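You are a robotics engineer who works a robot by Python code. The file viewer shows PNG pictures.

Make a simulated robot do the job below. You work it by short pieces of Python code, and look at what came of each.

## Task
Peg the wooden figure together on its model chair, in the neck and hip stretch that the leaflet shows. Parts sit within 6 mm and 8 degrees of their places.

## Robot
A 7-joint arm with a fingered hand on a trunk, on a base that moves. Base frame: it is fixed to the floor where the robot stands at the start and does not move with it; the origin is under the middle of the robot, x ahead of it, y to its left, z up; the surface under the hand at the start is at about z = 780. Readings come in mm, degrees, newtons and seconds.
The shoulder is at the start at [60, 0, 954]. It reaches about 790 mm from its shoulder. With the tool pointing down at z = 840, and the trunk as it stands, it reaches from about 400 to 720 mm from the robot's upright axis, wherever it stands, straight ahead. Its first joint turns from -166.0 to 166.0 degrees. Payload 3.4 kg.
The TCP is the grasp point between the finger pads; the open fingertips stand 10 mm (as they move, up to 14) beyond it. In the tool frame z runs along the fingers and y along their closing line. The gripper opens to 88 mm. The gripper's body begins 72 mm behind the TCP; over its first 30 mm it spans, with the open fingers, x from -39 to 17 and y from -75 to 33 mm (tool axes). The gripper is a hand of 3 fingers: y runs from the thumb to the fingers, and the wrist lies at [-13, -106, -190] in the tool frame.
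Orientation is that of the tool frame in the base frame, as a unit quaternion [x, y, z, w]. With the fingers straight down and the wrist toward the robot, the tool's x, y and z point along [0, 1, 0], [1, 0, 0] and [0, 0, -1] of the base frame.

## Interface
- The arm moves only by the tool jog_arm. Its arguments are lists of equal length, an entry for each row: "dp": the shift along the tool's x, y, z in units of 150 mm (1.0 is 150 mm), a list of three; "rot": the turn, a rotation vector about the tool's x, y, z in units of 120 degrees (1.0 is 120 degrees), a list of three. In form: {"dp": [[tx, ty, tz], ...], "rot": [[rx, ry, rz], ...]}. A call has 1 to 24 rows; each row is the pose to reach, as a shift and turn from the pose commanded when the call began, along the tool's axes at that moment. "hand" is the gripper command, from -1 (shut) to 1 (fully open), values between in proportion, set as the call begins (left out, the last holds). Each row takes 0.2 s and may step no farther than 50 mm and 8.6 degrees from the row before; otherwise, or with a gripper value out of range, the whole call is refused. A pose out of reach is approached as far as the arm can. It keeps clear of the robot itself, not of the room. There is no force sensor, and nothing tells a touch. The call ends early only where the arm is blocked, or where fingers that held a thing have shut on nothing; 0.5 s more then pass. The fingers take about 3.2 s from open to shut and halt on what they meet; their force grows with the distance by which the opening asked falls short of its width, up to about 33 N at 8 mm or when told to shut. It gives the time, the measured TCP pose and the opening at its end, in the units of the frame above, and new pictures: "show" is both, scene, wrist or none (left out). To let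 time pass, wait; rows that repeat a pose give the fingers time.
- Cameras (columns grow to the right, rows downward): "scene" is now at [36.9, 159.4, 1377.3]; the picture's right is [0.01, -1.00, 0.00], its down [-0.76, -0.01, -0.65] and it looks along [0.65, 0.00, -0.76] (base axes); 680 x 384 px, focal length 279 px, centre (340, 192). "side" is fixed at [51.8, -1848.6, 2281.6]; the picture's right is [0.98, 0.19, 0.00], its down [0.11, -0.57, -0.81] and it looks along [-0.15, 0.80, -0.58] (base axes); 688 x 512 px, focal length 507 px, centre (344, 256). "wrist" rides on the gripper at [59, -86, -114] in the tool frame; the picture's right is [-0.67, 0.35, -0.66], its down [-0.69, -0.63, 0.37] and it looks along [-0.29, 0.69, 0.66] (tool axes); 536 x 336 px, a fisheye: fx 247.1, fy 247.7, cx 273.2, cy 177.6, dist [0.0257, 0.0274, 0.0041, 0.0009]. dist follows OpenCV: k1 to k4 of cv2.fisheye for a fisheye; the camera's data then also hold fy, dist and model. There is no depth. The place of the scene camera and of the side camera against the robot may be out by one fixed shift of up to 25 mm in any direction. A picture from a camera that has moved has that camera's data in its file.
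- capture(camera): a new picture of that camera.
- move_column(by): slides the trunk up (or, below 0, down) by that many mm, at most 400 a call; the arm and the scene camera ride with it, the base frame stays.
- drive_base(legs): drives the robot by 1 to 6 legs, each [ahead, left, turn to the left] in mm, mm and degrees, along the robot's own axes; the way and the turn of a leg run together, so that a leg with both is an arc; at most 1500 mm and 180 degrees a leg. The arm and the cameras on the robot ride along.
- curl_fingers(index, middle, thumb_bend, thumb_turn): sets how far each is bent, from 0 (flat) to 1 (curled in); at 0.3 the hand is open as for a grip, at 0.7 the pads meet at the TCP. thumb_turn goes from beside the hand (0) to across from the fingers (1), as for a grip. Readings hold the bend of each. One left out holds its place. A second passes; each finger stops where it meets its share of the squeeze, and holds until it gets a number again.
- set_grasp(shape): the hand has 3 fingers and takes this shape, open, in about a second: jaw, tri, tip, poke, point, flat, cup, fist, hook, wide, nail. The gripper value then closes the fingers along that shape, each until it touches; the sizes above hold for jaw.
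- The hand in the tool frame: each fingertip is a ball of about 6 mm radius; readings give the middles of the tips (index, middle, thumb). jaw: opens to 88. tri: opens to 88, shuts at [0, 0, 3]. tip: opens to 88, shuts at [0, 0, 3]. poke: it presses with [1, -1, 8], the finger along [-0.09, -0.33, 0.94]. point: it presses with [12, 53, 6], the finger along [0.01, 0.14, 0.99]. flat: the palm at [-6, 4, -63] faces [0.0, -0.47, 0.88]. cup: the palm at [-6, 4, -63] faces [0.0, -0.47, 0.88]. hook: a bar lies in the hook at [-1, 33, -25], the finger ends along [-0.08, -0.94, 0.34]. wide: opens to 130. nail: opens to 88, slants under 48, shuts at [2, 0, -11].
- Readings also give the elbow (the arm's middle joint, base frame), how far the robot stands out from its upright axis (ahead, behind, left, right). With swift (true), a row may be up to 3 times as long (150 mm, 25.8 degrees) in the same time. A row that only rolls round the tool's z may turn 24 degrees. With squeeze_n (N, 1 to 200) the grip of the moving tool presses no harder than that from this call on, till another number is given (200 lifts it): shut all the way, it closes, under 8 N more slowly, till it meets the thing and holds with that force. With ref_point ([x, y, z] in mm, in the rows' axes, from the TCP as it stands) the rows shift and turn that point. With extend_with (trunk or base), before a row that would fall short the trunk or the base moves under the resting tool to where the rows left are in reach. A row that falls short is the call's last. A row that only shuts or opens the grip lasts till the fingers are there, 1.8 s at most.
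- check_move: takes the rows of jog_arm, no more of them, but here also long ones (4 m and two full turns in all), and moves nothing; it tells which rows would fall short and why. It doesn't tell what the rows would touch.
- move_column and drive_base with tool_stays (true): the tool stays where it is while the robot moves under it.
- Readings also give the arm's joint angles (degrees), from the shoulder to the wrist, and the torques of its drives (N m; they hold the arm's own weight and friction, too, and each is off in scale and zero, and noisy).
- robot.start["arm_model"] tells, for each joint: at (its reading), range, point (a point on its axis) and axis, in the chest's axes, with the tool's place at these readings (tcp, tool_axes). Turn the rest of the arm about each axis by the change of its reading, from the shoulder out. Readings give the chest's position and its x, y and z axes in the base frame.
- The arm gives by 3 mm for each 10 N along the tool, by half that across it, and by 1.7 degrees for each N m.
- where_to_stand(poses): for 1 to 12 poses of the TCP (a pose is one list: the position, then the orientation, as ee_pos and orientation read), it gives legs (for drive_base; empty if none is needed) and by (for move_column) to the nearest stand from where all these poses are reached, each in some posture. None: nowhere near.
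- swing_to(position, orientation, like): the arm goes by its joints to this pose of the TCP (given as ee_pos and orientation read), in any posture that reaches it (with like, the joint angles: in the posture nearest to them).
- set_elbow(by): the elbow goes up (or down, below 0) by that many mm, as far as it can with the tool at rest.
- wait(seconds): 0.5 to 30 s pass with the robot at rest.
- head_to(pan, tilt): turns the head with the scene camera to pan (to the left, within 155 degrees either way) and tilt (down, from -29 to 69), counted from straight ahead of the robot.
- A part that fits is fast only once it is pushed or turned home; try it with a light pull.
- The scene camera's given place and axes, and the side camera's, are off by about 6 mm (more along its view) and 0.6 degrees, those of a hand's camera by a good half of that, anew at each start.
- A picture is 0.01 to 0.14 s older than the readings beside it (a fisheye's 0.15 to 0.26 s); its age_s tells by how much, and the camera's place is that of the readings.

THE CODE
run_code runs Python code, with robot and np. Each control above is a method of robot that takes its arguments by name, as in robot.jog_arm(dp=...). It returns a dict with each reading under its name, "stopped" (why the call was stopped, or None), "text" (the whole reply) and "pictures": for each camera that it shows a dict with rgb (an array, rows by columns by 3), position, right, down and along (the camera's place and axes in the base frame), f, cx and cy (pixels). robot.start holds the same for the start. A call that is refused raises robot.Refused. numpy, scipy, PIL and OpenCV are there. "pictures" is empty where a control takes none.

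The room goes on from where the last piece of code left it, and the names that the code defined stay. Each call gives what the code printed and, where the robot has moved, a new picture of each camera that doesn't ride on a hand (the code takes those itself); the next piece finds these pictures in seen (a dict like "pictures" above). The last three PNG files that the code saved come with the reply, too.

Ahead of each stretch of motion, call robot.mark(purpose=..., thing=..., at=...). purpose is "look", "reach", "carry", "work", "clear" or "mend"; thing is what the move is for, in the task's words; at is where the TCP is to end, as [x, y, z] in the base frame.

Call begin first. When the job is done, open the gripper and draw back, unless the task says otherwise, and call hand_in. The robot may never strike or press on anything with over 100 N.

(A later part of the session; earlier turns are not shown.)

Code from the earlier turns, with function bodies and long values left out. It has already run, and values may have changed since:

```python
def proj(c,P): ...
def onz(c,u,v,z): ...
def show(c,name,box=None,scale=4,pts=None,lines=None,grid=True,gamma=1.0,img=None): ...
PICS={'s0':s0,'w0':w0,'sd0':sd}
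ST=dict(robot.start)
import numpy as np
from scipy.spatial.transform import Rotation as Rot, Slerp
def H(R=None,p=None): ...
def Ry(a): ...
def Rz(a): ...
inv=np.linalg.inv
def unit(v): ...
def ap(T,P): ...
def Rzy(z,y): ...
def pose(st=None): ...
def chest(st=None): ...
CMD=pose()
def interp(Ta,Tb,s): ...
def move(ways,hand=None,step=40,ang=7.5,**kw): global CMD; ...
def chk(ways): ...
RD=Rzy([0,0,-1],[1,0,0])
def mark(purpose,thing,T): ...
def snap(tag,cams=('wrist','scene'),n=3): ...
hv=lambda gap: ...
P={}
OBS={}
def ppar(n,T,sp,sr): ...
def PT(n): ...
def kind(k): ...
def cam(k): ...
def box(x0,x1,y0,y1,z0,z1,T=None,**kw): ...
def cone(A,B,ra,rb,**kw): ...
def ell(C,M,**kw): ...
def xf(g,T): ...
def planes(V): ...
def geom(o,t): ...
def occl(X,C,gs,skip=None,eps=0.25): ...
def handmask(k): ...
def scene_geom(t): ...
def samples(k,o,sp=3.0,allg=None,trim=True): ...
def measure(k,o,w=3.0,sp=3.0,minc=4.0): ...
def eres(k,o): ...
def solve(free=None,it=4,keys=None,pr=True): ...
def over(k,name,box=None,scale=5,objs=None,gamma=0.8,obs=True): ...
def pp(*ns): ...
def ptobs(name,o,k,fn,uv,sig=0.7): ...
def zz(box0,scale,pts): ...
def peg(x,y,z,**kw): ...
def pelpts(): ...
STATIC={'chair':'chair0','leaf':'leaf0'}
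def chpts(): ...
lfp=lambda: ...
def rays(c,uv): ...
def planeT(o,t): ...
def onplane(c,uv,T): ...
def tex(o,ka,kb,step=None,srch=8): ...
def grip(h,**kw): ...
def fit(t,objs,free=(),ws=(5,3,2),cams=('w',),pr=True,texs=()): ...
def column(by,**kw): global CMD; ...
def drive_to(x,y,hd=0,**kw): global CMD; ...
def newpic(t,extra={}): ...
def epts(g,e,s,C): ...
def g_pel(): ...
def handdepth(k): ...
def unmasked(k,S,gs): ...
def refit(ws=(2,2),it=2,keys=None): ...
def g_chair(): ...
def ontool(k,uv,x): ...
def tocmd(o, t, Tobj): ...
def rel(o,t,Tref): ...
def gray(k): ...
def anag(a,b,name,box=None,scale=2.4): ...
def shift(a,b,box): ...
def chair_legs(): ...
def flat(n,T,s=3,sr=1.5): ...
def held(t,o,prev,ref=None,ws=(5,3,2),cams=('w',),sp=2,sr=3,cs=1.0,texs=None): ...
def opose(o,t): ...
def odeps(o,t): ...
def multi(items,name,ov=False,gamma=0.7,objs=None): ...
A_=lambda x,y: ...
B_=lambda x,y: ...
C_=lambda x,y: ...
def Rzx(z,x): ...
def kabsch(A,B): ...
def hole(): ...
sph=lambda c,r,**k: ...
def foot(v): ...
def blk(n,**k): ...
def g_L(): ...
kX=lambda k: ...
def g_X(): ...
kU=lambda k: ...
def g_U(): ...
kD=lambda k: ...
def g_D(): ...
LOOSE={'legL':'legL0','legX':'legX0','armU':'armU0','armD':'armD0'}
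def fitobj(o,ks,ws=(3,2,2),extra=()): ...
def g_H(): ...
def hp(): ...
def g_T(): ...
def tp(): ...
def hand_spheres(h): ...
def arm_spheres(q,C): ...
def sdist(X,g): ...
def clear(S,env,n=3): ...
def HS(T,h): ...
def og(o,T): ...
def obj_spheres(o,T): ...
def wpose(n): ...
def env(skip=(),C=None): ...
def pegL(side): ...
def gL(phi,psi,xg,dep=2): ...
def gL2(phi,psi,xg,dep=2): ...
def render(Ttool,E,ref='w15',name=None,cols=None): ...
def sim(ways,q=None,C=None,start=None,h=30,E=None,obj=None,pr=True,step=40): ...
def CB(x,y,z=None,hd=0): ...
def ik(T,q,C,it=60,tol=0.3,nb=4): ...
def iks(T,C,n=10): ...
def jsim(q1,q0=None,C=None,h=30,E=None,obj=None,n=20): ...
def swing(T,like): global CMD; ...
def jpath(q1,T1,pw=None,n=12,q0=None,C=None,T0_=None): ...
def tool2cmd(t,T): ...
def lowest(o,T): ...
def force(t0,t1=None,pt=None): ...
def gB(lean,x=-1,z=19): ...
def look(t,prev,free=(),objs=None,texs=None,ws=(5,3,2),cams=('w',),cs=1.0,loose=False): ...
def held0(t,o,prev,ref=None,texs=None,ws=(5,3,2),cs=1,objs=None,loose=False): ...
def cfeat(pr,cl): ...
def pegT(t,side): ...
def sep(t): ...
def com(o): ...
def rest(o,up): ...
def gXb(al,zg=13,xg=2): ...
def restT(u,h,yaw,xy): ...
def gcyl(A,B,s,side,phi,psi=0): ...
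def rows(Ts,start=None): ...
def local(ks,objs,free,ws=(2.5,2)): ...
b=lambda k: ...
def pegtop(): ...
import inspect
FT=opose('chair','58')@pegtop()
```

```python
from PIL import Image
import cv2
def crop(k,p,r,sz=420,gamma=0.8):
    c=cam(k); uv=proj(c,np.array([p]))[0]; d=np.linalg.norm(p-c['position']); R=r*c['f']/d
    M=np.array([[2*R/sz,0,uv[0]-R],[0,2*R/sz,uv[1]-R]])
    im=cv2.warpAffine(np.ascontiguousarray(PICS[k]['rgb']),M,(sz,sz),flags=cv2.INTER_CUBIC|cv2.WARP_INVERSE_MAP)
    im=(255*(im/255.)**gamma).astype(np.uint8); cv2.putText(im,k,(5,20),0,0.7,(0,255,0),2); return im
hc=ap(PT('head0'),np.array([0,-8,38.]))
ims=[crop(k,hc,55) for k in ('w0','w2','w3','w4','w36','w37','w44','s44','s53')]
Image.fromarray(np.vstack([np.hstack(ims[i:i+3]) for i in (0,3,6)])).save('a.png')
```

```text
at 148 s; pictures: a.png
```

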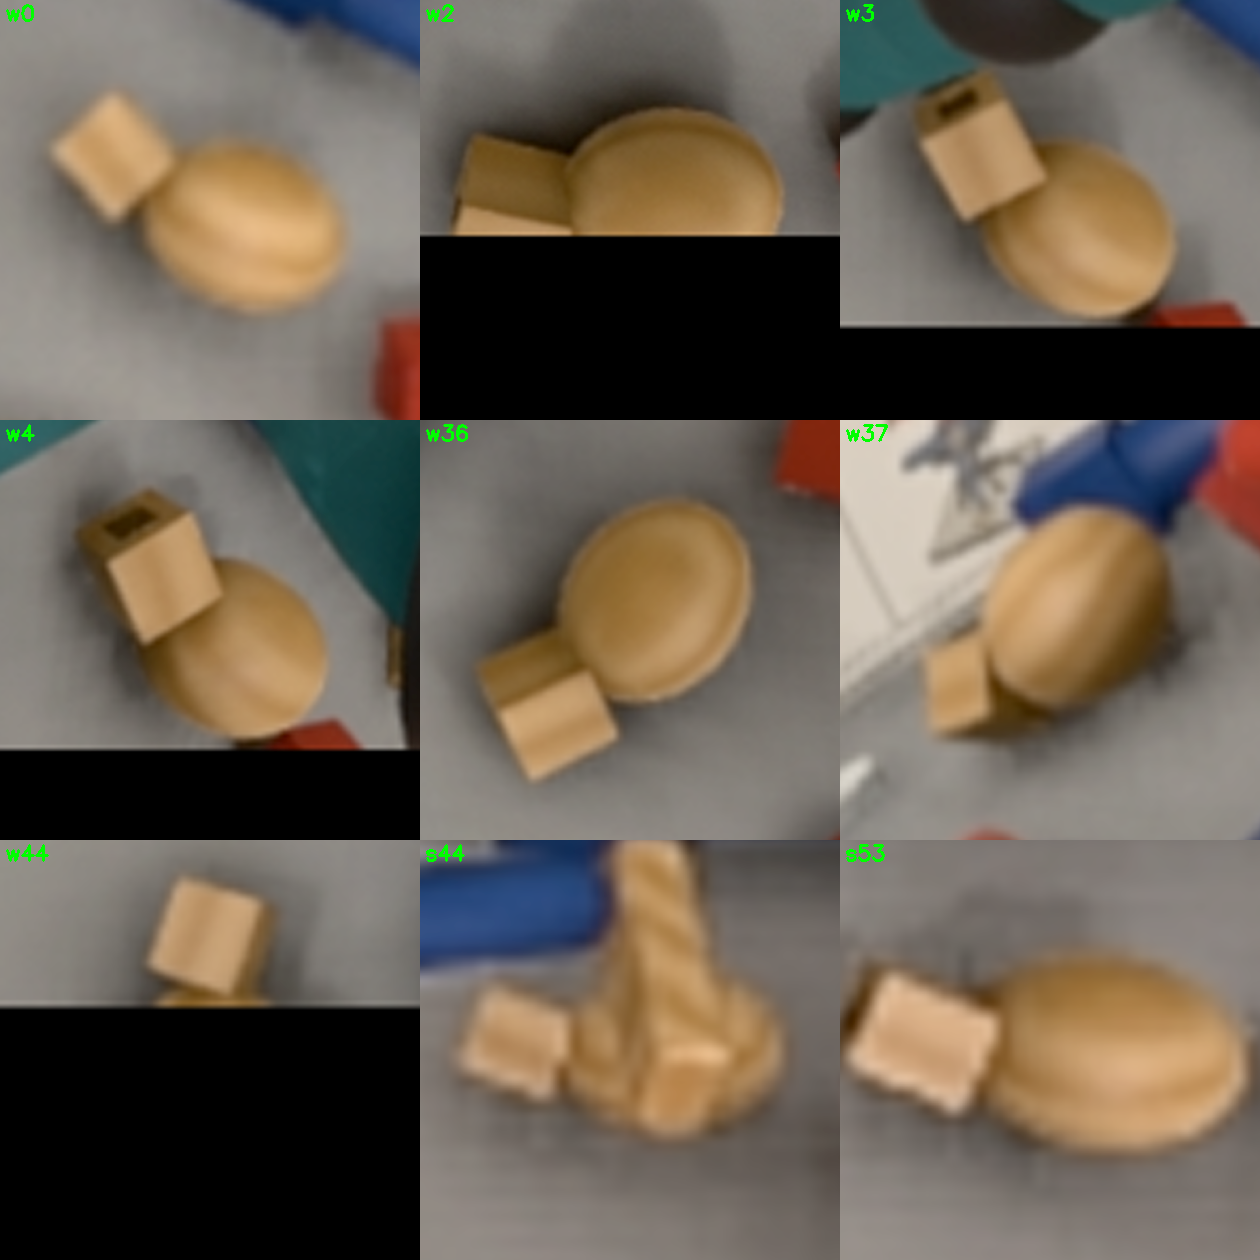

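```python
ppar('m_torso',inv(opose('chair','59'))@opose('torso','59'),0.7,0.7); STATIC['torso']='m_torso'
def headpeg(): return PT('m_torso')@H(np.eye(3),[0,0,P['tor'][8]])
FH=opose('chair','59')@headpeg(); print(FH.round(1), P['toff'])
gs=og('head',np.eye(4)); ec=gs[2]['V'][0]; EM=gs[2]['M']; EMi=np.linalg.inv(EM)
Ep=env(('head',)); Ef={k:v for k,v in Ep.items() if k in('chair','leaf','wall','torso','leaf2','legX','legL')}; Epk={k:v for k,v in Ep.items() if k in ('table','leaf','armU','armD','straight','wa1','wa2')}
print(Ef.keys())
V=gs[0]['V']; bp=[];bn=[]
fn={0:[(0,-1,0),(0,0,-1)],1:[(1,0,0),(0,0,-1)],2:[(0,1,0),(0,0,-1)],3:[(-1,0,0),(0,0,-1)]}
for i in range(4):
    for s in np.linspace(.1,.9,5): bp.append(V[i]*(1-s)+V[(i+1)%4]*s); bn.append(fn[i])
for i in range(4):
    for s in np.linspace(.05,.8,5): bp.append(V[i]*(1-s)+V[i+4]*s); bn.append([fn[i][0],fn[(i-1)%4][0]])
bp=np.array(bp); bn=np.array(bn,float); CP=PT('TC')[:3,3]
def occ(C,pts,S):
    D=pts-C; L=np.linalg.norm(D,axis=1); D=D/L[:,None]; b=D@(S[:,:3]-C).T; q=b*b-((S[:,:3]-C)**2).sum(1)+(S[:,3]+1)**2
    return ((q>0)&(b<L[:,None])&(b>20)).any(1)
def hvis(G,h):
    C=ap(G,CP); ok=((bn*(C-bp)[:,None]).sum(2)>0).any(1)
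    ok&=~occ(C,bp,HS(G,h)[:41])
    c=EMi@(C-ec); p=(bp-ec)@EMi.T; D=p-c; s=(-(D@c)/(D*D).sum(1)).clip(0,1); ok&=np.linalg.norm(c+s[:,None]*D,axis=1)>1.03
    return ok[:20].sum(),ok[20:].sum()
def Ghead(R): return H(R,ec-R@np.array([-1,-1,2.]))
Hp=PT('head0'); u=Hp[2,:3]; res=[]
import time; t0=time.time()
Rs=Rot.random(120000,random_state=1).as_matrix()
m=(np.abs(Rs[:,:,1]@u)<0.36)&(Rs[:,:,2]@u<-0.3); wr=Rs@np.array([-13,-106,-190.]); m&=(wr[:,0]<38)&(wr[:,2]>-20)
Rs=Rs[m]; print(len(Rs))
for R in Rs[:5000]:
    G=Ghead(R); h=1/np.linalg.norm(EMi@R[:,1])+5.5
    v=hvis(G,h)
    if sum(v)<8: continue
    cb=clear(HS(G,h)[:41],{'b':[gs[0]]},1)[0][0]
    if cb<1: continue
    c1=clear(HS(Hp@G,h+5),Epk,1)[0]
    if c1[0]<3: continue
    c2=clear(HS(FH@G,h+5),Ef,1)[0]
    if c2[0]<4: continue
    res.append((v,cb,c1,c2,R))
print(len(res),time.time()-t0)
res.sort(key=lambda a:-(a[0][0]*1.5+a[0][1]))
for v,cb,c1,c2,R in res[:25]: print(v,round(cb,1),c1,c2,'y',R[:,1].round(2),'z',R[:,2].round(2),'wr',(R@[-13,-106,-190]).round(),'pick y',(Hp[:3,:3]@R[:,1]).round(2),'z',(Hp[:3,:3]@R[:,2]).round(2))
```

```text
[[   1.     0.    -0.   901. ]
 [  -0.     1.    -0.   123.5]
 [   0.     0.     1.  1049.9]
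 [   0.     0.     0.     1. ]] [0. 0. 0.]
dict_keys(['chair', 'leaf', 'legL', 'legX', 'torso', 'wall', 'leaf2'])
2230
62 6.494406223297119
(np.int64(10), np.int64(9)) 9.7 (3.1, 'armD', 9) (22.6, 'torso', 28) y [0.53 0.53 0.65] z [-0.2   0.83 -0.51] wr [  -7. -217.   21.] pick y [-0.97 -0.24  0.03] z [-0.19  0.68 -0.7 ]
(np.int64(10), np.int64(9)) 7.2 (3.3, 'armD', 7) (19.8, 'torso', 28) y [0.52 0.45 0.73] z [-0.18  0.89 -0.42] wr [ -10. -218.   -5.] pick y [-0.94 -0.34  0.08] z [-0.28  0.63 -0.73]
(np.int64(10), np.int64(7)) 9.0 (9.6, 'armD', 9) (18.5, 'leaf', 64) y [0.59 0.46 0.66] z [-0.25  0.88 -0.4 ] wr [  -5. -218.   -3.] pick y [-0.96 -0.25  0.11] z [-0.25  0.58 -0.77]
(np.int64(10), np.int64(7)) 8.6 (5.6, 'armD', 9) (21.5, 'torso', 28) y [0.55 0.48 0.68] z [-0.21  0.87 -0.44] wr [  -7. -218.    4.] pick y [-0.96 -0.28  0.08] z [-0.24  0.63 -0.74]
(np.int64(10), np.int64(7)) 8.4 (8.6, 'leaf', 64) (21.6, 'torso', 28) y [0.61 0.42 0.67] z [-0.2   0.9  -0.38] wr [ -16. -217.   -6.] pick y [-0.95 -0.27  0.16] z [-0.29  0.59 -0.75]
(np.int64(10), np.int64(7)) 10.3 (4.1, 'armD', 9) (22.8, 'torso', 28) y [0.52 0.56 0.65] z [-0.24  0.82 -0.52] wr [   2. -217.   22.] pick y [-0.97 -0.23 -0.  ] z [-0.15  0.67 -0.73]
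(np.int64(10), np.int64(7)) 8.6 (5.1, 'armD', 9) (21.6, 'torso', 28) y [0.56 0.47 0.68] z [-0.19  0.87 -0.45] wr [ -13. -217.    6.] pick y [-0.96 -0.27  0.09] z [-0.25  0.65 -0.72]
(np.int64(10), np.int64(6)) 10.9 (12.2, 'armD', 9) (13.3, 'leaf', 64) y [0.57 0.54 0.61] z [-0.35  0.84 -0.42] wr [  15. -217.    5.] pick y [-0.98 -0.19  0.05] z [-0.15  0.56 -0.82]
(np.int64(10), np.int64(6)) 10.1 (8.4, 'armD', 9) (23.4, 'torso', 28) y [0.59 0.51 0.63] z [-0.25  0.86 -0.46] wr [  -6. -218.   12.] pick y [-0.97 -0.21  0.09] z [-0.2   0.63 -0.75]
(np.int64(10), np.int64(6)) 11.4 (5.0, 'armD', 10) (23.8, 'torso', 28) y [0.51 0.6  0.61] z [-0.28  0.79 -0.55] wr [   9. -215.   32.] pick y [-0.98 -0.18 -0.04] z [-0.1   0.68 -0.73]
(np.int64(10), np.int64(6)) 9.0 (8.7, 'table', 28) (6.4, 'leaf', 64) y [0.63 0.42 0.65] z [-0.28  0.91 -0.31] wr [  -3. -217.  -20.] pick y [-0.95 -0.25  0.18] z [-0.28  0.5  -0.82]
(np.int64(10), np.int64(6)) 11.2 (10.5, 'table', 0) (9.7, 'leaf', 64) y [0.5  0.59 0.63] z [-0.41  0.8  -0.43] wr [  34. -215.    7.] pick y [-0.98 -0.21 -0.04] z [-0.08  0.54 -0.84]
(np.int64(10), np.int64(6)) 9.6 (7.5, 'armD', 9) (20.2, 'leaf', 64) y [0.55 0.52 0.66] z [-0.27  0.85 -0.44] wr [   4. -218.    7.] pick y [-0.97 -0.24  0.05] z [-0.19  0.61 -0.77]
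(np.int64(10), np.int64(6)) 10.7 (3.2, 'armD', 9) (21.2, 'torso', 28) y [0.42 0.62 0.67] z [-0.32  0.79 -0.52] wr [  28. -215.   22.] pick y [-0.96 -0.25 -0.11] z [-0.08  0.64 -0.76]
(np.int64(10), np.int64(6)) 9.9 (9.7, 'armD', 9) (11.9, 'leaf', 64) y [0.55 0.52 0.65] z [-0.32  0.85 -0.42] wr [  12. -218.    2.] pick y [-0.97 -0.23  0.05] z [-0.17  0.57 -0.8 ]
(np.int64(10), np.int64(5)) 10.7 (9.5, 'table', 28) (24.4, 'torso', 28) y [0.65 0.48 0.6 ] z [-0.25  0.87 -0.42] wr [ -12. -217.    9.] pick y [-0.97 -0.17  0.15] z [-0.22  0.6  -0.77]
(np.int64(10), np.int64(5)) 12.3 (5.6, 'armD', 10) (25.9, 'torso', 28) y [0.57 0.6  0.56] z [-0.24  0.78 -0.58] wr [  -4. -214.   43.] pick y [-0.99 -0.12  0.01] z [-0.1   0.71 -0.7 ]
(np.int64(10), np.int64(5)) 11.9 (6.6, 'straight', 68) (25.6, 'torso', 28) y [0.62 0.55 0.56] z [-0.24  0.82 -0.53] wr [ -11. -215.   33.] pick y [-0.99 -0.13  0.08] z [-0.15  0.68 -0.72]
(np.int64(10), np.int64(5)) 11.8 (7.4, 'armD', 10) (22.8, 'wall', 64) y [0.47 0.63 0.62] z [-0.37  0.77 -0.52] wr [  30. -214.   25.] pick y [-0.98 -0.19 -0.09] z [-0.05  0.62 -0.79]
(np.int64(9), np.int64(5)) 11.8 (4.0, 'straight', 68) (25.6, 'torso', 28) y [0.67 0.5  0.55] z [-0.22  0.84 -0.49] wr [ -19. -216.   26.] pick y [-0.98 -0.12  0.15] z [-0.19  0.66 -0.72]
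(np.int64(10), np.int64(3)) 12.1 (12.4, 'table', 0) (4.0, 'leaf', 64) y [0.56 0.59 0.58] z [-0.45  0.81 -0.38] wr [  34. -215.    2.] pick y [-0.99 -0.15  0.01] z [-0.08  0.49 -0.87]
(np.int64(9), np.int64(4)) 14.6 (6.0, 'armD', 12) (27.6, 'torso', 28) y [0.52 0.69 0.5 ] z [-0.32  0.7  -0.63] wr [  16. -209.   60.] pick y [-1.   -0.05 -0.08] z [ 0.02  0.71 -0.7 ]
(np.int64(9), np.int64(4)) 11.2 (8.6, 'table', 28) (25.0, 'torso', 28) y [0.68 0.47 0.57] z [-0.23  0.87 -0.44] wr [ -18. -217.   13.] pick y [-0.97 -0.15  0.18] z [-0.23  0.62 -0.75]
(np.int64(9), np.int64(4)) 10.6 (6.6, 'table', 28) (21.4, 'leaf', 64) y [0.7  0.4  0.59] z [-0.26  0.91 -0.31] wr [ -16. -217.  -12.] pick y [-0.96 -0.17  0.24] z [-0.3   0.52 -0.8 ]
(np.int64(9), np.int64(4)) 13.4 (9.1, 'armD', 10) (27.2, 'torso', 28) y [0.58 0.62 0.53] z [-0.3   0.77 -0.56] wr [   6. -214.   43.] pick y [-1.   -0.08  0.01] z [-0.06  0.68 -0.73]
at 148 s; pictures: none, as the robot has not moved
```

```python
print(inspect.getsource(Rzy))
Rh=Rzy(unit(np.array([-.26,.865,-.43])),np.array([.57,.49,.66])); Gh=Ghead(Rh); hh=1/np.linalg.norm(EMi@Rh[:,1])+5.5
print(Rh.round(2),hh,hvis(Gh,hh),clear(HS(Hp@Gh,hh+5),Epk,4),clear(HS(FH@Gh,hh+5),Ef,4))
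for x in (150,255,320):
    for y in (-100,-200,-300,-400,-500):
        print(x,y,[a.tolist() for a in iks(Hp@Gh,CB(x,y),8)],'|',[a.tolist() for a in iks(FH@Gh,CB(x,y),8)])
E2=dict(Ef); Hov=FH@H(np.eye(3),[0,0,20]); E2['head']=og('head',Hov)
im=render(Hov@Gh,E2,'w15'); Image.fromarray(im).resize((1072,672)).save('a.png')
```

```text
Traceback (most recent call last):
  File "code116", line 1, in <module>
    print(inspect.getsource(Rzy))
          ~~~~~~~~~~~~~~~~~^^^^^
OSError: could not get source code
at 148 s; pictures: none, as the robot has not moved
```

```python
Rh=Rzy(unit(np.array([-.26,.865,-.43])),np.array([.57,.49,.66])); Gh=Ghead(Rh); hh=1/np.linalg.norm(EMi@Rh[:,1])+5.5
print(Rh.round(2),hh,hvis(Gh,hh),clear(HS(Hp@Gh,hh+5),Epk,4),clear(HS(FH@Gh,hh+5),Ef,4)); print(CB(1,2))
for x in (150,255,320):
    for y in (-100,-200,-300,-400,-500):
        print(x,y,[a.astype(int).tolist() for a in iks(Hp@Gh,CB(x,y),8)],'|',[a.astype(int).tolist() for a in iks(FH@Gh,CB(x,y),8)])
E2=dict(Ef); Hov=FH@H(np.eye(3),[0,0,20]); E2['head']=og('head',Hov)
im=render(Hov@Gh,E2,'w15'); Image.fromarray(im).resize((1072,672)).save('a.png')
```

```text
[[-0.78  0.57 -0.26]
 [ 0.07  0.5   0.86]
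 [ 0.62  0.66 -0.43]] 27.416306234725397 (np.int64(10), np.int64(6)) [(8.2, 'armD', 9), (11.8, 'table', 28), (19.5, 'leaf', 68), (21.6, 'straight', 68)] [(20.9, 'leaf', 64), (22.6, 'torso', 28), (34.1, 'wall', 41), (81.4, 'chair', 29)]
[[   1.     0.     0.     1. ]
 [   0.     1.     0.     2. ]
 [   0.     0.     1.  1083.3]
 [   0.     0.     0.     1. ]]
150 -100 [] | []
150 -200 [] | []
150 -300 [] | []
150 -400 [] | []
150 -500 [] | []
255 -100 [[8, 76, -27, 60, -158, -106, -62], [23, 72, 0, 60, 1, 104, 130], [39, 76, 29, 60, 158, -106, -36]] | [[0, 81, -2, 14, -84, -81, 123], [0, 81, -2, 14, 96, 81, -57], [8, 91, 109, 14, 164, -75, 131]]
255 -200 [[-2, 68, -21, 73, -155, -99, -53], [12, 66, 0, 73, 10, 96, 138], [37, 74, 39, 73, 160, -98, -22]] | []
255 -300 [[-9, 65, -14, 77, -150, -95, -42], [0, 64, 0, 77, 20, 92, 145], [42, 97, 74, 77, -46, 103, -172], [31, 77, 47, 77, 161, -92, -9]] | []
255 -400 [[-16, 66, -6, 73, -147, -92, -30], [-12, 66, 0, 73, 29, 91, 152], [25, 89, 63, 73, -30, 91, -172], [20, 82, 53, 73, 161, -88, 2]] | []
255 -500 [[-23, 72, 0, 60, -143, -92, -17], [-27, 72, -8, 60, 44, 94, 160], [5, 87, 56, 60, -16, 87, -172], [5, 88, 58, 60, 162, -88, 9]] | []
320 -100 [[2, 67, -33, 83, -158, -95, -70], [26, 61, 0, 83, -2, 91, 128], [48, 66, 29, 83, 157, -95, -35]] | [[1, 50, 1, 69, -83, -83, 98], [1, 50, 0, 69, 97, 84, -82]]
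320 -200 [[-6, 59, -24, 94, -155, -89, -59], [14, 56, 0, 94, 8, 85, 135], [68, 104, 78, 94, -59, 112, -172], [45, 66, 39, 94, 159, -88, -21]] | [[-10, 52, 1, 65, -78, -74, 98], [-10, 52, 0, 65, 103, 74, -82], [24, 96, 103, 65, 164, -41, 138]]
320 -300 [[-12, 55, -14, 98, -151, -85, -47], [0, 54, 0, 98, 20, 81, 141], [50, 87, 65, 98, -39, 90, -172], [40, 71, 48, 98, 159, -82, -6]] | [[-21, 61, 0, 51, -75, -63, 103], [-21, 61, 0, 51, 105, 63, -77]]
320 -400 [[-17, 56, -4, 94, -146, -82, -35], [-14, 56, 0, 94, 31, 80, 148], [30, 80, 57, 94, -24, 78, -172], [29, 78, 55, 94, 159, -77, 6]] | []
320 -500 [[-26, 61, 0, 84, -140, -81, -23], [-29, 61, -4, 84, 43, 83, 155], [10, 78, 52, 84, -10, 73, -172], [14, 84, 60, 84, 159, -75, 14]] | []
at 148 s; pictures: a.png
```

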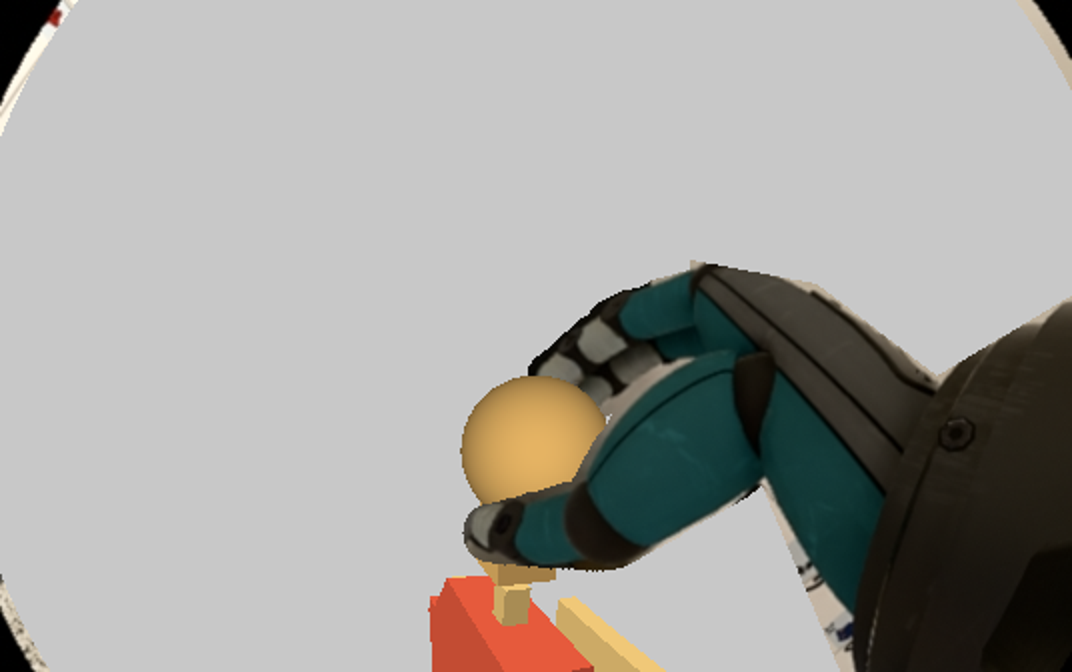

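```python
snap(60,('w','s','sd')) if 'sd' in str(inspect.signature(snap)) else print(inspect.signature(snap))
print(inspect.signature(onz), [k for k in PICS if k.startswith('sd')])
c=cam('sd0')
print('leg',onz(c,(498,445),0),'rear leg',onz(c,(595,427),0))
print('base corners',[onz(c,p,z).round() for p,z in (((462,388),60),((385,412),60),((462,378),130),((380,398),130))])
print(ST['stands out'],robot.start['stands out'])
show(seen['side'],'a.png',(330,280,660,470),3)
```

```text
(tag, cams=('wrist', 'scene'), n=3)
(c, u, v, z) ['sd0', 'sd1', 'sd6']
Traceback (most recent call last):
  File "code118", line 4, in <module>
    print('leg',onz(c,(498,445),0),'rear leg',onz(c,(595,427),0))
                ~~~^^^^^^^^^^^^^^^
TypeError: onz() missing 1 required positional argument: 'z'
at 148 s; pictures: none, as the robot has not moved
```

```python
c=cam('sd0')
print('leg',onz(c,498,445,0),'rear leg',onz(c,595,427,0))
print('base corners',[onz(c,*p,z).round() for p,z in (((462,388),60),((385,412),60),((462,378),130),((380,398),130))])
print(ST['stands out'],robot.start['stands out'])
show(seen['side'],'a.png',(330,280,660,470),3)
```

```text
leg [ 410.56 -407.08    0.  ] rear leg [ 954.06 -423.51    0.  ]
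base corners [array([353., -75.,  60.]), array([-104., -131.,   60.]), array([348., -63., 130.]), array([-122.,  -92.,  130.])]
[702.0, 263.0, 262.0, 273.0] [529.0, 245.0, 237.0, 236.0]
at 148 s; pictures: a.png
```

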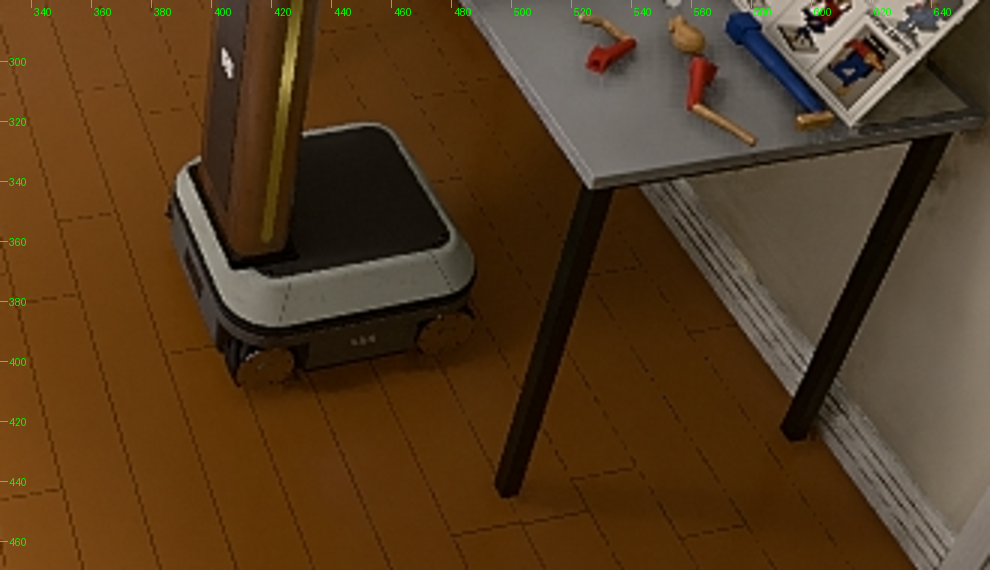

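```python
C3=CB(315,-40); TG=Hp@Gh
print(iks(TG,C3,8),iks(FH@Gh,C3,8))
PG=H(np.eye(3),[0,0,45])@TG@H(np.eye(3),[0,0,-45])
L1=H(np.eye(3),[0,0,68])@CMD; A=H(RD,[690,70,1110])
qA=sim([(L1,15),A],h=29,E=env())
S=H(np.eye(3),chest()[:3,3]-C3[:3,3])
for dz in (40,120):
    B=H(np.eye(3),[0,0,dz])@S@PG
    qB,e=ik(B,[20,55,0,85,-5,90,125],chest(),nb=40,it=80); print(qB.round(),e,B[:3,3])
    tr=jsim(qB,qA); p=np.array([t[:3,3] for t in tr]); d=unit(p[-1]-p[0]); print('dev',np.linalg.norm(np.cross(p-p[0],d),axis=1).max(),p.min(0),p.max(0))
```

```text
[array([  10.,   73.,  -35.,   71., -160., -100.,  -75.]), array([ 32.,  67.,  -0.,  71.,  -7.,  97., 124.]), array([  47.,   69.,   23.,   71.,  156., -101.,  -44.])] [array([  8.,  53.,   1.,  65., -86., -89., 101.]), array([  7.,  53.,   0.,  65.,  94.,  89., -79.]), array([ 41.,  98., 105.,  65., 164., -59., 138.])]
rows 11 err 0.2 jump 44.9 q [ 116.   33.  127.  120.  138.  -48. -153.] lo [  19.   11.   34.   64.  112.  -51. -168.] hi [ 116.   51.  127.  120.  164.  -39. -141.]
    [((1.3, 0, 28), ('hand', 'torso')), ((13.6, 0, 1), ('hand', 'chair')), ((39.9, 0, 7), ('hand', 'wall'))]
[ 33.  54.  -3.  69.  -8. 112. 119.] 1.4655739998270236e-13 [ 595.6  -116.94  922.91]
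[[690.0, 70.0, 1110.0], [826.0, 12.0, 1177.0], [873.0, -2.0, 1181.0], [842.0, 20.0, 1083.0], [737.0, -4.0, 946.0], [596.0, -117.0, 923.0]]
    [((47.3, 13, 0), ('hand', 'torso')), ((52.2, 13, 7), ('hand', 'leaf')), ((55.9, 14, 14), ('hand', 'legX'))]
dev 199.47599804918048 [ 595.6  -116.94  908.34] [ 872.74   70.   1191.23]
[ 17.  41. -25.  72.  -1. 115. 110.] 26.52331951141334 [ 595.6  -116.94 1002.91]
[[690.0, 70.0, 1110.0], [828.0, 16.0, 1150.0], [874.0, 10.0, 1142.0], [833.0, 27.0, 1060.0], [725.0, -16.0, 975.0], [601.0, -117.0, 1019.0]]
    [((43.1, 12, 0), ('hand', 'torso')), ((53.8, 12, 7), ('hand', 'leaf'))]
dev 193.52157040310945 [ 600.68 -116.85  968.85] [ 874.42   70.   1155.84]
at 148 s; pictures: none, as the robot has not moved
```

```python
qL=sim([(L1,15)],h=29,E=env())
qL,_=ik(L1,ST['joint angles'],chest(),nb=0)
B=H(np.eye(3),[0,0,20])@S@PG
qB,e=ik(B,[60,70,50,75,140,-105,-44],chest(),nb=0); print(qL.round(),qB.round(),e)
tr=jsim(qB,qL); W=jpath(qB,B,None,q0=qL,T0_=L1); print(len(W))
r=chk([L1]+W)
r=chk([L1]+W[1::2]+[B,S@PG,S@TG])
qG,e=ik(TG,qB,C3,nb=0); print(qG.round(),e, clear(arm_spheres(qG,C3)[:12],env(C=C3),3))
```

```text
rows 5 err 0.2 jump 7.0 q [  19.   37.   36.   64.  146.  -50. -159.] lo [  19.   37.   36.   64.  112.  -51. -159.] hi [  34.   51.   64.   73.  146.  -49. -141.]
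    [((1.3, 0, 28), ('hand', 'torso')), ((13.6, 0, 1), ('hand', 'chair')), ((39.9, 0, 7), ('hand', 'wall'))]
[  33.   49.   68.   64.  117.  -59. -148.] [  55.   62.   35.   69.  151. -115.  -43.] 0.08502071007873013
[[903.0, 123.0, 1090.0], [860.0, 52.0, 1022.0], [804.0, -8.0, 969.0], [739.0, -56.0, 932.0], [668.0, -93.0, 909.0], [596.0, -117.0, 903.0]]
    [((-3.6, 3, 0), ('hand', 'torso')), ((20.6, 5, 7), ('hand', 'leaf')), ((36.2, 2, 2), ('hand', 'chair')), ((39.6, 0, 7), ('hand', 'wall')), ((53.7, 6, 28), ('hand', 'legX'))]
25
Traceback (most recent call last):
  File "code121", line 6, in <module>
    r=chk([L1]+W)
  File "code6", line 67, in chk
    r=robot.check_move(**rows(ws)); print(r['text']); return r
Refused: dp must be a list of 1 to 24 entries
at 148 s; pictures: none, as the robot has not moved
```

```python
B0=H(Ry(-22)@PG[:3,:3],PG[:3,3]+[0,10,45]); B=S@B0
M=interp(L1,B,0.33); M[:3,3]=[805,40,1075]
for T,C in ((M,chest()),(B,chest()),(PG,C3),(TG,C3)):
    q,e=ik(T,[50,62,50,75,140,-85,-70],C,nb=0); print(q.round(),round(e,1))
q=sim([(L1,15),M,B],h=29,E=env())
r=chk([L1,M,B,S@PG,S@TG])
```

```text
[  42.   41.   66.   73.  123.  -84. -108.] 0.1
[ 72.  46.  46.  90. 155. -94. -48.] 0.0
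[  54.   64.   34.   68.  150. -113.  -43.] 0.1
[  52.   72.   32.   71.  149. -103.  -40.] 0.2
rows 27 err 0.2 jump 9.3 q [ 61.  40.  31.  90. 164. -92. -56.] lo [  11.   27.   15.   64.  112.  -92. -159.] hi [ 61.  51.  64.  90. 164. -49. -56.]
    [((1.3, 0, 28), ('hand', 'torso')), ((13.6, 0, 1), ('hand', 'chair')), ((39.9, 0, 7), ('hand', 'wall'))]
every row is in reach
fingertips at the last pose, as now bent (base frame): [[556.0, 141.0, 800.0], [548.0, 151.0, 810.0], [591.0, 173.0, 801.0]]
at 148 s; pictures: scene, side
```

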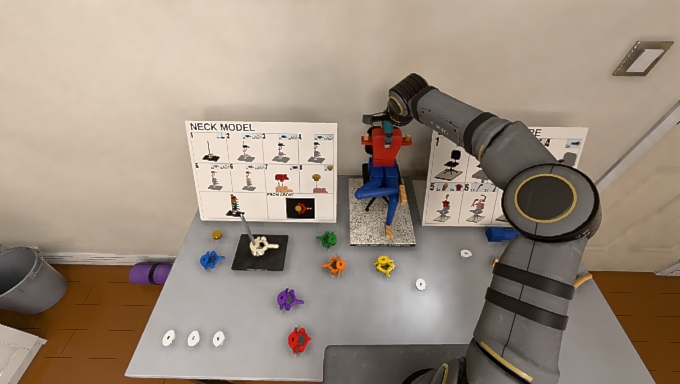

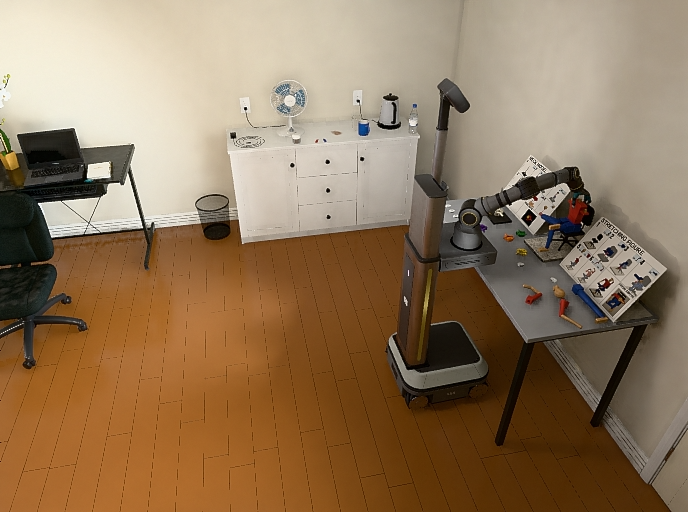

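```python
L0=H(np.eye(3),[-2,0,14])@CMD; L1=H(np.eye(3),[-3,0,68])@CMD
print([ (h,clear(HS(pose(),h),env(),2)) for h in (29,30,31)])
mark('clear','torso',L1)
grip(hv(47))
move([(L0,7),(L1,18)]); snap(60)
look('60','59',free=['m_torso'],cams=('w','s'),cs=0.4)
print(rel('torso','60',opose('chair','60')@pegtop())); over('w60','a.png',(100,120,360,330),4)
```

```text
[(29, [(0.1, 'torso', 28), (7.3, 'chair', 2)]), (30, [(1.1, 'torso', 28), (6.6, 'chair', 2)]), (31, [(2.1, 'torso', 28), (5.9, 'chair', 2)])]
t 149.6 stopped None gap 47.7 tips [[5.1, 29.6, 2.6], [-8.9, 29.8, 3.2], [-0.8, -31.1, 1.8]] err [-0.45  1.5   0.03 -0.11  0.16 -0.01]
t 151.6 pos [ 899.13  123.9  1089.6 ] err [-0.9   1.39 -0.47 -0.11  0.16 -0.01] gap 47.4 q [32.8, 48.5, 68.3, 64.9, 116.9, -59.7, -147.6]
tool [ 0.61 -0.45 -1.9  -0.1  -0.08 -0.  ] chair [902.31 122.91  -0.15] res {'w60chair': 0.36, 'w60leaf': 0.74, 'w60pelvis': 1.03, 'w60legL': 0.94, 'w60legX': 0.66, 'w60torso': 0.38, 's60chair': 0.16, 's60leaf': 0.17, 's60pelvis': 0.62, 's60legL': 0.5, 's60legX': 0.72, 's60torso': 0.38}
m_torso [-1.8   1.05 41.13  0.2   0.57 -1.94] +- [0.14 0.17 0.29 0.13 0.12 0.11]
[-1.28  1.04  0.71  0.12  0.22 -1.6 ]
at 152 s; pictures: scene, side, a.png
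```

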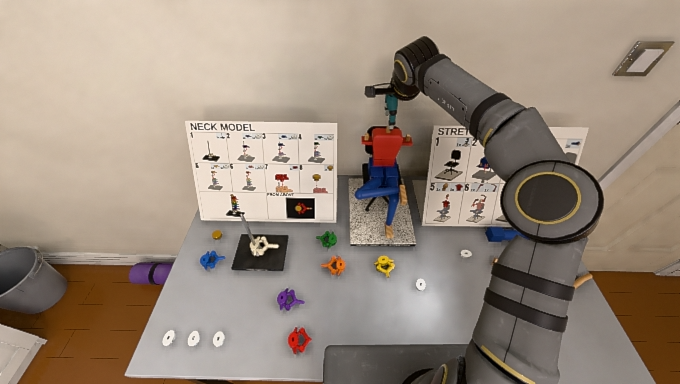

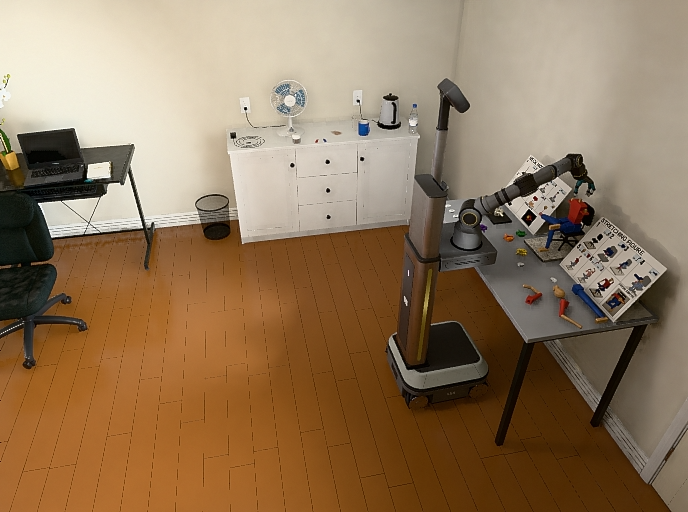

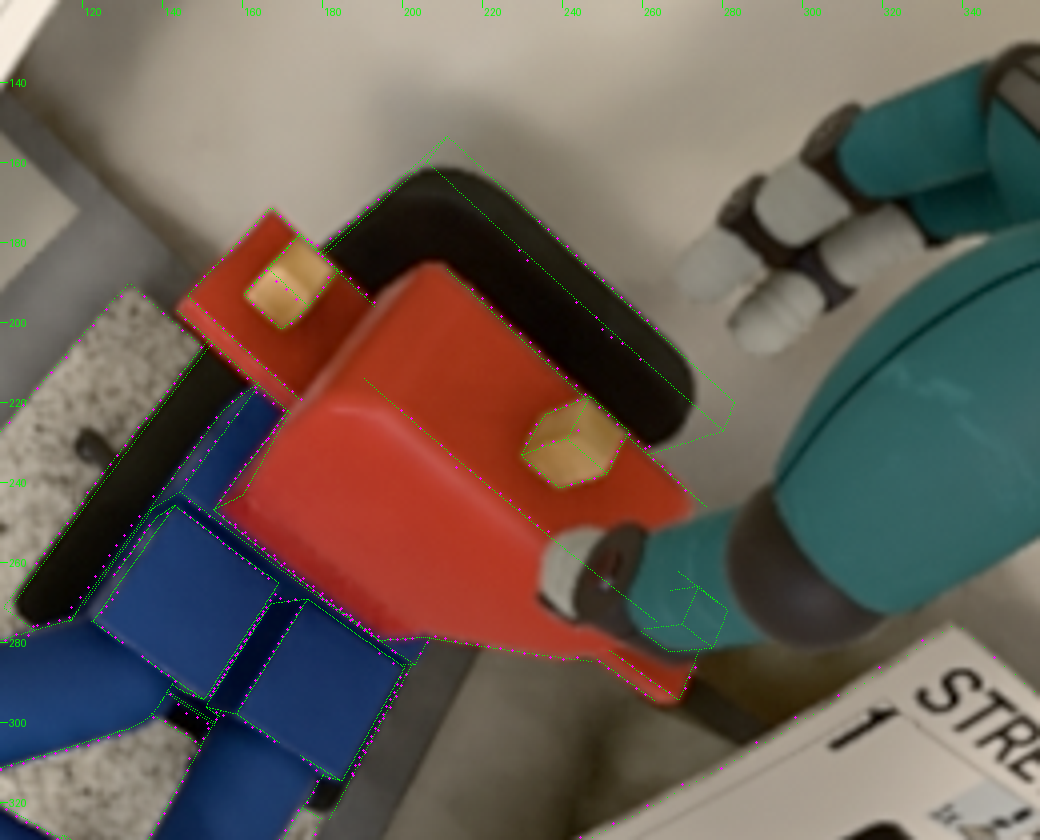

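```python
mark('reach','head',TG)
r=move([M,B],hand=hv(54))
if not r['stopped']:
    snap(61); print(ST['elbow'],ST['stands out'])
    drive_to(315,-40); snap(62)
    look('62','60',cams=('s',),cs=0.3,loose=True,objs=['chair','leaf','torso'],texs=[])
    over('w62','a.png',(0,0,536,336),2)
```

```text
t 156.6 pos [ 596.67 -105.51  928.1 ] err [ 1.07  1.43  0.19  0.13 -0.08  0.17] gap 53.0 q [69.6, 44.5, 43.5, 90.3, 156.7, -93.8, -49.6]
[407.3, 84.9, 1251.2] [474.0, 263.0, 262.0, 329.0]
drive None [ 657.89 -234.02  927.9 ] [ 315.85  -39.48 1082.2    -0.04   -0.04    0.29] 53.0 [69.7, 44.5, 43.6, 90.3, 156.6, -93.8, -49.6]
tool [0. 0. 0. 0. 0. 0.] chair [902.36 123.07  -0.15] res {'s62chair': 0.21, 's62leaf': 0.17, 's62torso': 0.47}
at 158 s; pictures: scene, side, a.png
```

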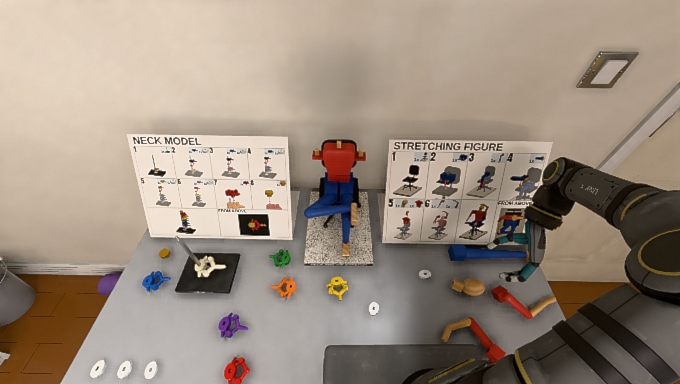

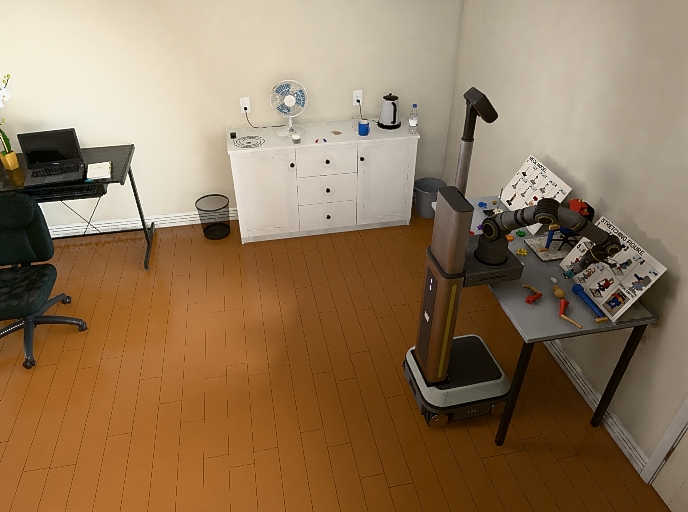

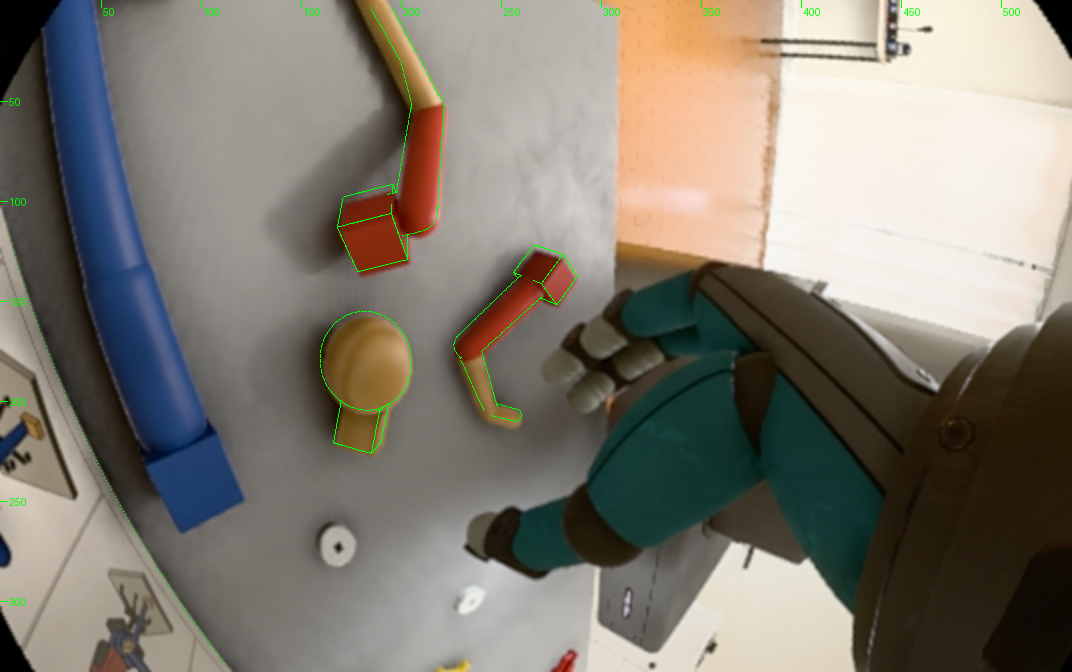

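```python
fit('62',['head','armU','armD','leaf'],[],cams=('w',),pr=False); print(P['tool62'],{o:np.median(np.abs(eres('w62',o))).round(2) for o in ('head','armU','armD','leaf')})
PG=H(np.eye(3),[0,0,14])@TG@H(np.eye(3),[0,0,-36]); PGc=tool2cmd('62',PG)
sim([PGc,TG],h=32.5,E=env(('head',)))
print(clear(HS(PG,32.5),env(),3))
r=chk([PGc,tool2cmd('62',TG)])
if 'every row' in r['text']:
    move([(PGc,25)]); snap(63); newpic('63',LOOSE)
    fit('63',['head','armU','armD'],[],cams=('w',),pr=False); print(P['tool63'],{o:np.median(np.abs(eres('w63',o))).round(2) for o in ('head','armU','armD')})
    over('w63','a.png',(100,40,400,336),3.5)
```

```text
[ 0.74 -2.84 -0.32  0.06  0.13  0.1 ] {'head': np.float64(0.62), 'armU': np.float64(0.51), 'armD': np.float64(0.52), 'leaf': np.float64(0.19)}
rows 5 err 0.1 jump 10.5 q [  48.   69.   23.   71.  156. -101.  -44.] lo [  47.   44.   21.   69.  156. -106.  -50.] hi [ 70.  69.  44.  90. 159. -94. -44.]
    [((8.2, 4, 9), ('hand', 'armD')), ((11.8, 4, 28), ('hand', 'table')), ((19.5, 4, 68), ('hand', 'leaf')), ((21.6, 4, 68), ('hand', 'straight')), ((28.5, 4, 0), ('arm', 'leaf'))]
[(23.9, 'armD', 0), (25.5, 'head', 0), (33.4, 'leaf', 68)]
every row is in reach
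fingertips at the last pose, as now bent (base frame): [[653.0, 40.0, 800.0], [648.0, 49.0, 810.0], [704.0, 83.0, 800.0]]
t 159.5 pos [ 652.5  -240.49  845.1 ] err [-0.47  0.29  0.4   0.43  0.26 -0.06] gap 53.0 q [53.6, 68.4, 32.7, 68.1, 149.6, -108.9, -42.8]
[ 0.11 -0.11  2.31  0.08 -0.25  0.06] {'head': np.float64(0.41), 'armU': np.float64(0.45), 'armD': np.float64(0.67)}
at 159 s; pictures: scene, side, a.png
```

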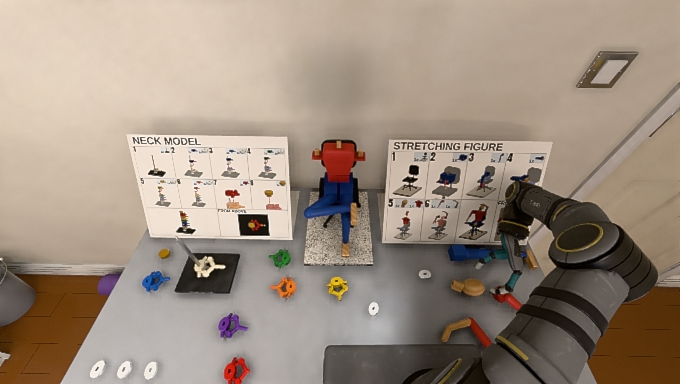

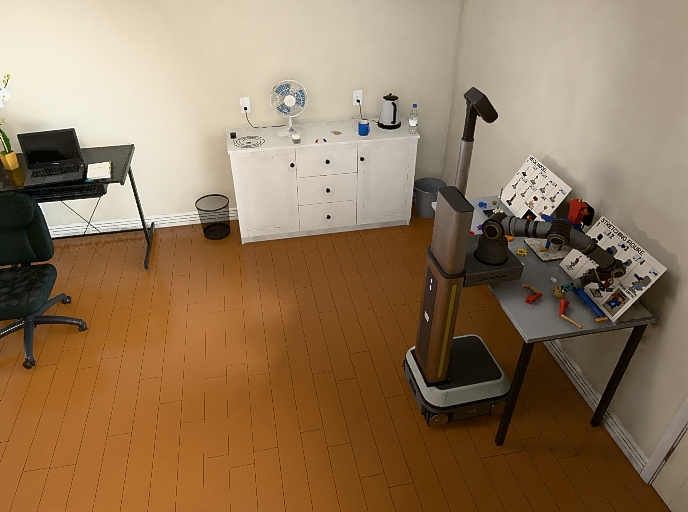

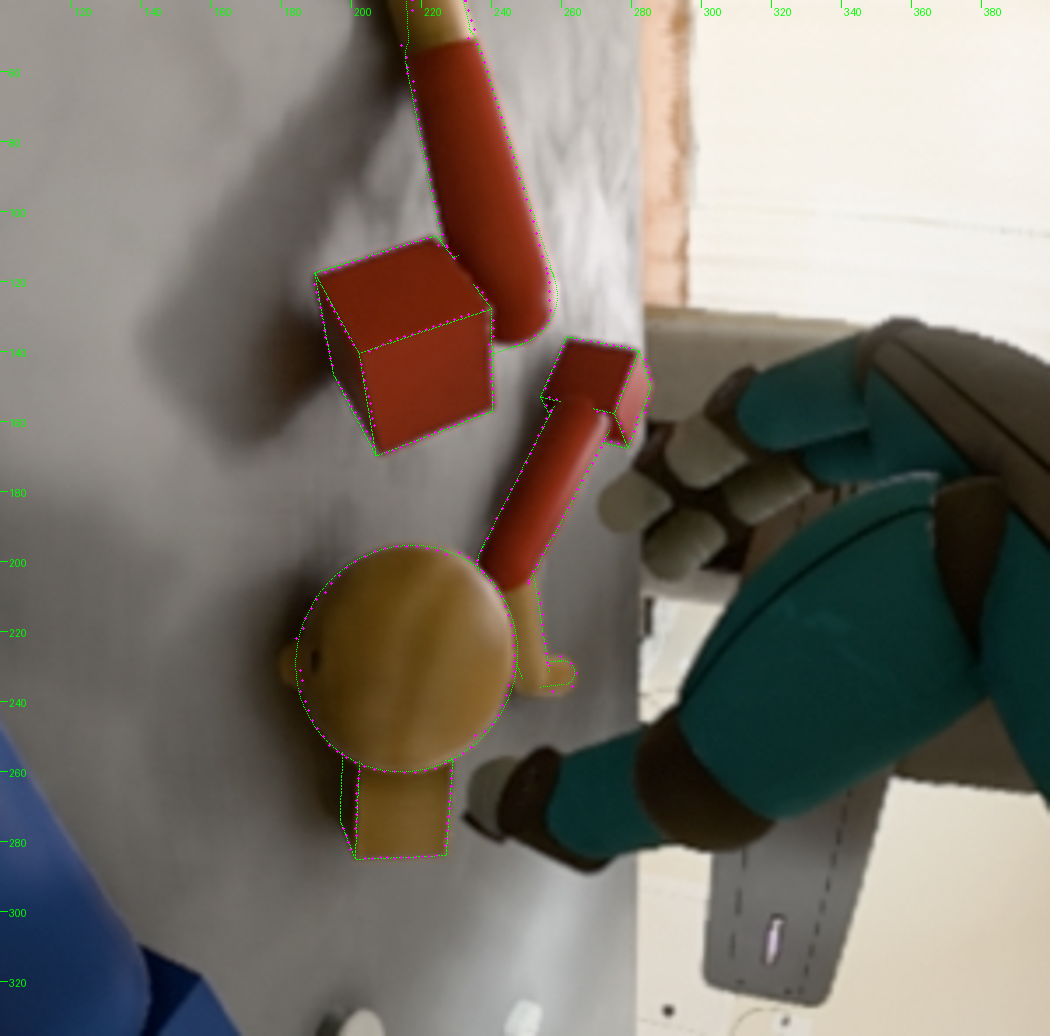

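```python
ks=sorted({k for k,o in OBS if o in('head','armU','armD') and kind(k)=='w'}); print(ks)
local(ks,['head','armU','armD'],['hblk','Hg','ablk','arad','Ug','Dg'])
pp('hblk','Hg','ablk','arad','Ug','Dg','head0','tool62','tool63')
gs=og('head',np.eye(4)); ec=gs[2]['V'][0]; Gh=Ghead(Rh); Hp=PT('head0'); TG=Hp@Gh
print(clear(HS(TG,32.5),env(),4))
```

```text
['w0', 'w1', 'w16', 'w17', 'w18', 'w19', 'w2', 'w3', 'w36', 'w37', 'w4', 'w41', 'w43', 'w44', 'w62', 'w63']
{('w0', 'head'): 0.36, ('w0', 'armU'): 0.26, ('w0', 'armD'): 0.22, ('w1', 'head'): 0.32, ('w1', 'armU'): 0.35, ('w1', 'armD'): 0.27, ('w16', 'armU'): 0.34, ('w16', 'armD'): 0.32, ('w17', 'head'): 0.35, ('w17', 'armU'): 0.32, ('w17', 'armD'): 0.29, ('w18', 'armU'): 0.4, ('w19', 'armU'): 0.3, ('w2', 'head'): 0.38, ('w2', 'armD'): 0.46, ('w3', 'head'): 0.31, ('w3', 'armD'): 0.24, ('w36', 'head'): 0.22, ('w36', 'armU'): 0.48, ('w36', 'armD'): 0.32, ('w37', 'head'): 0.39, ('w37', 'armU'): 0.24, ('w37', 'armD'): 0.41, ('w4', 'head'): 0.21, ('w4', 'armD'): 0.21, ('w41', 'armD'): 0.42, ('w43', 'armD'): 0.49, ('w44', 'head'): 0.48, ('w62', 'head'): 0.37, ('w62', 'armU'): 0.42, ('w62', 'armD'): 0.45, ('w63', 'head'): 0.34, ('w63', 'armU'): 0.38, ('w63', 'armD'): 0.43}
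hblk [10.71 10.83 23.69] +- [0.05 0.05 0.11]
Hg [ -1.86 -11.6   46.48  23.19  20.38  26.96  26.55] +- [0.21 0.24 0.12 0.08 0.08 0.1  0.61]
ablk [13.68 12.8  25.35] +- [0.04 0.03 0.09]
arad [10.38  8.66  7.85  4.85  4.41] +- [0.05 0.05 0.09 0.07 0.06]
Ug [ -4.17  -2.29 -21.51  86.88  -5.88  29.79 109.75  -6.06  59.94 102.41] +- [0.11 0.33 0.3  0.15 0.47 0.51 0.22 0.58 0.49 0.38]
Dg [  -4.38   21.77   13.33  -30.08   35.78  -45.03  -59.98   32.58  -47.55 -121.31   15.89  -56.89] +- [0.17 0.18 0.32 0.35 0.32 0.31 1.14 0.44 0.4  0.73 0.75 0.74]
head0 [ 659.28 -173.29  796.3    18.17  -99.84   79.71] +- [0.08 0.11 0.12 0.34 0.3  0.31]
tool62 [ 658.72 -236.28  928.18 -118.68   83.06   21.98] +- [0.17 0.19 0.16 0.06 0.06 0.04]
tool63 [ 652.86 -239.9   847.33 -118.58   95.13   46.78] +- [0.16 0.14 0.12 0.05 0.05 0.05]
[(3.0, 'head', 28), (8.3, 'armD', 9), (11.6, 'table', 28), (19.1, 'leaf', 68)]
at 159 s; pictures: none, as the robot has not moved
```

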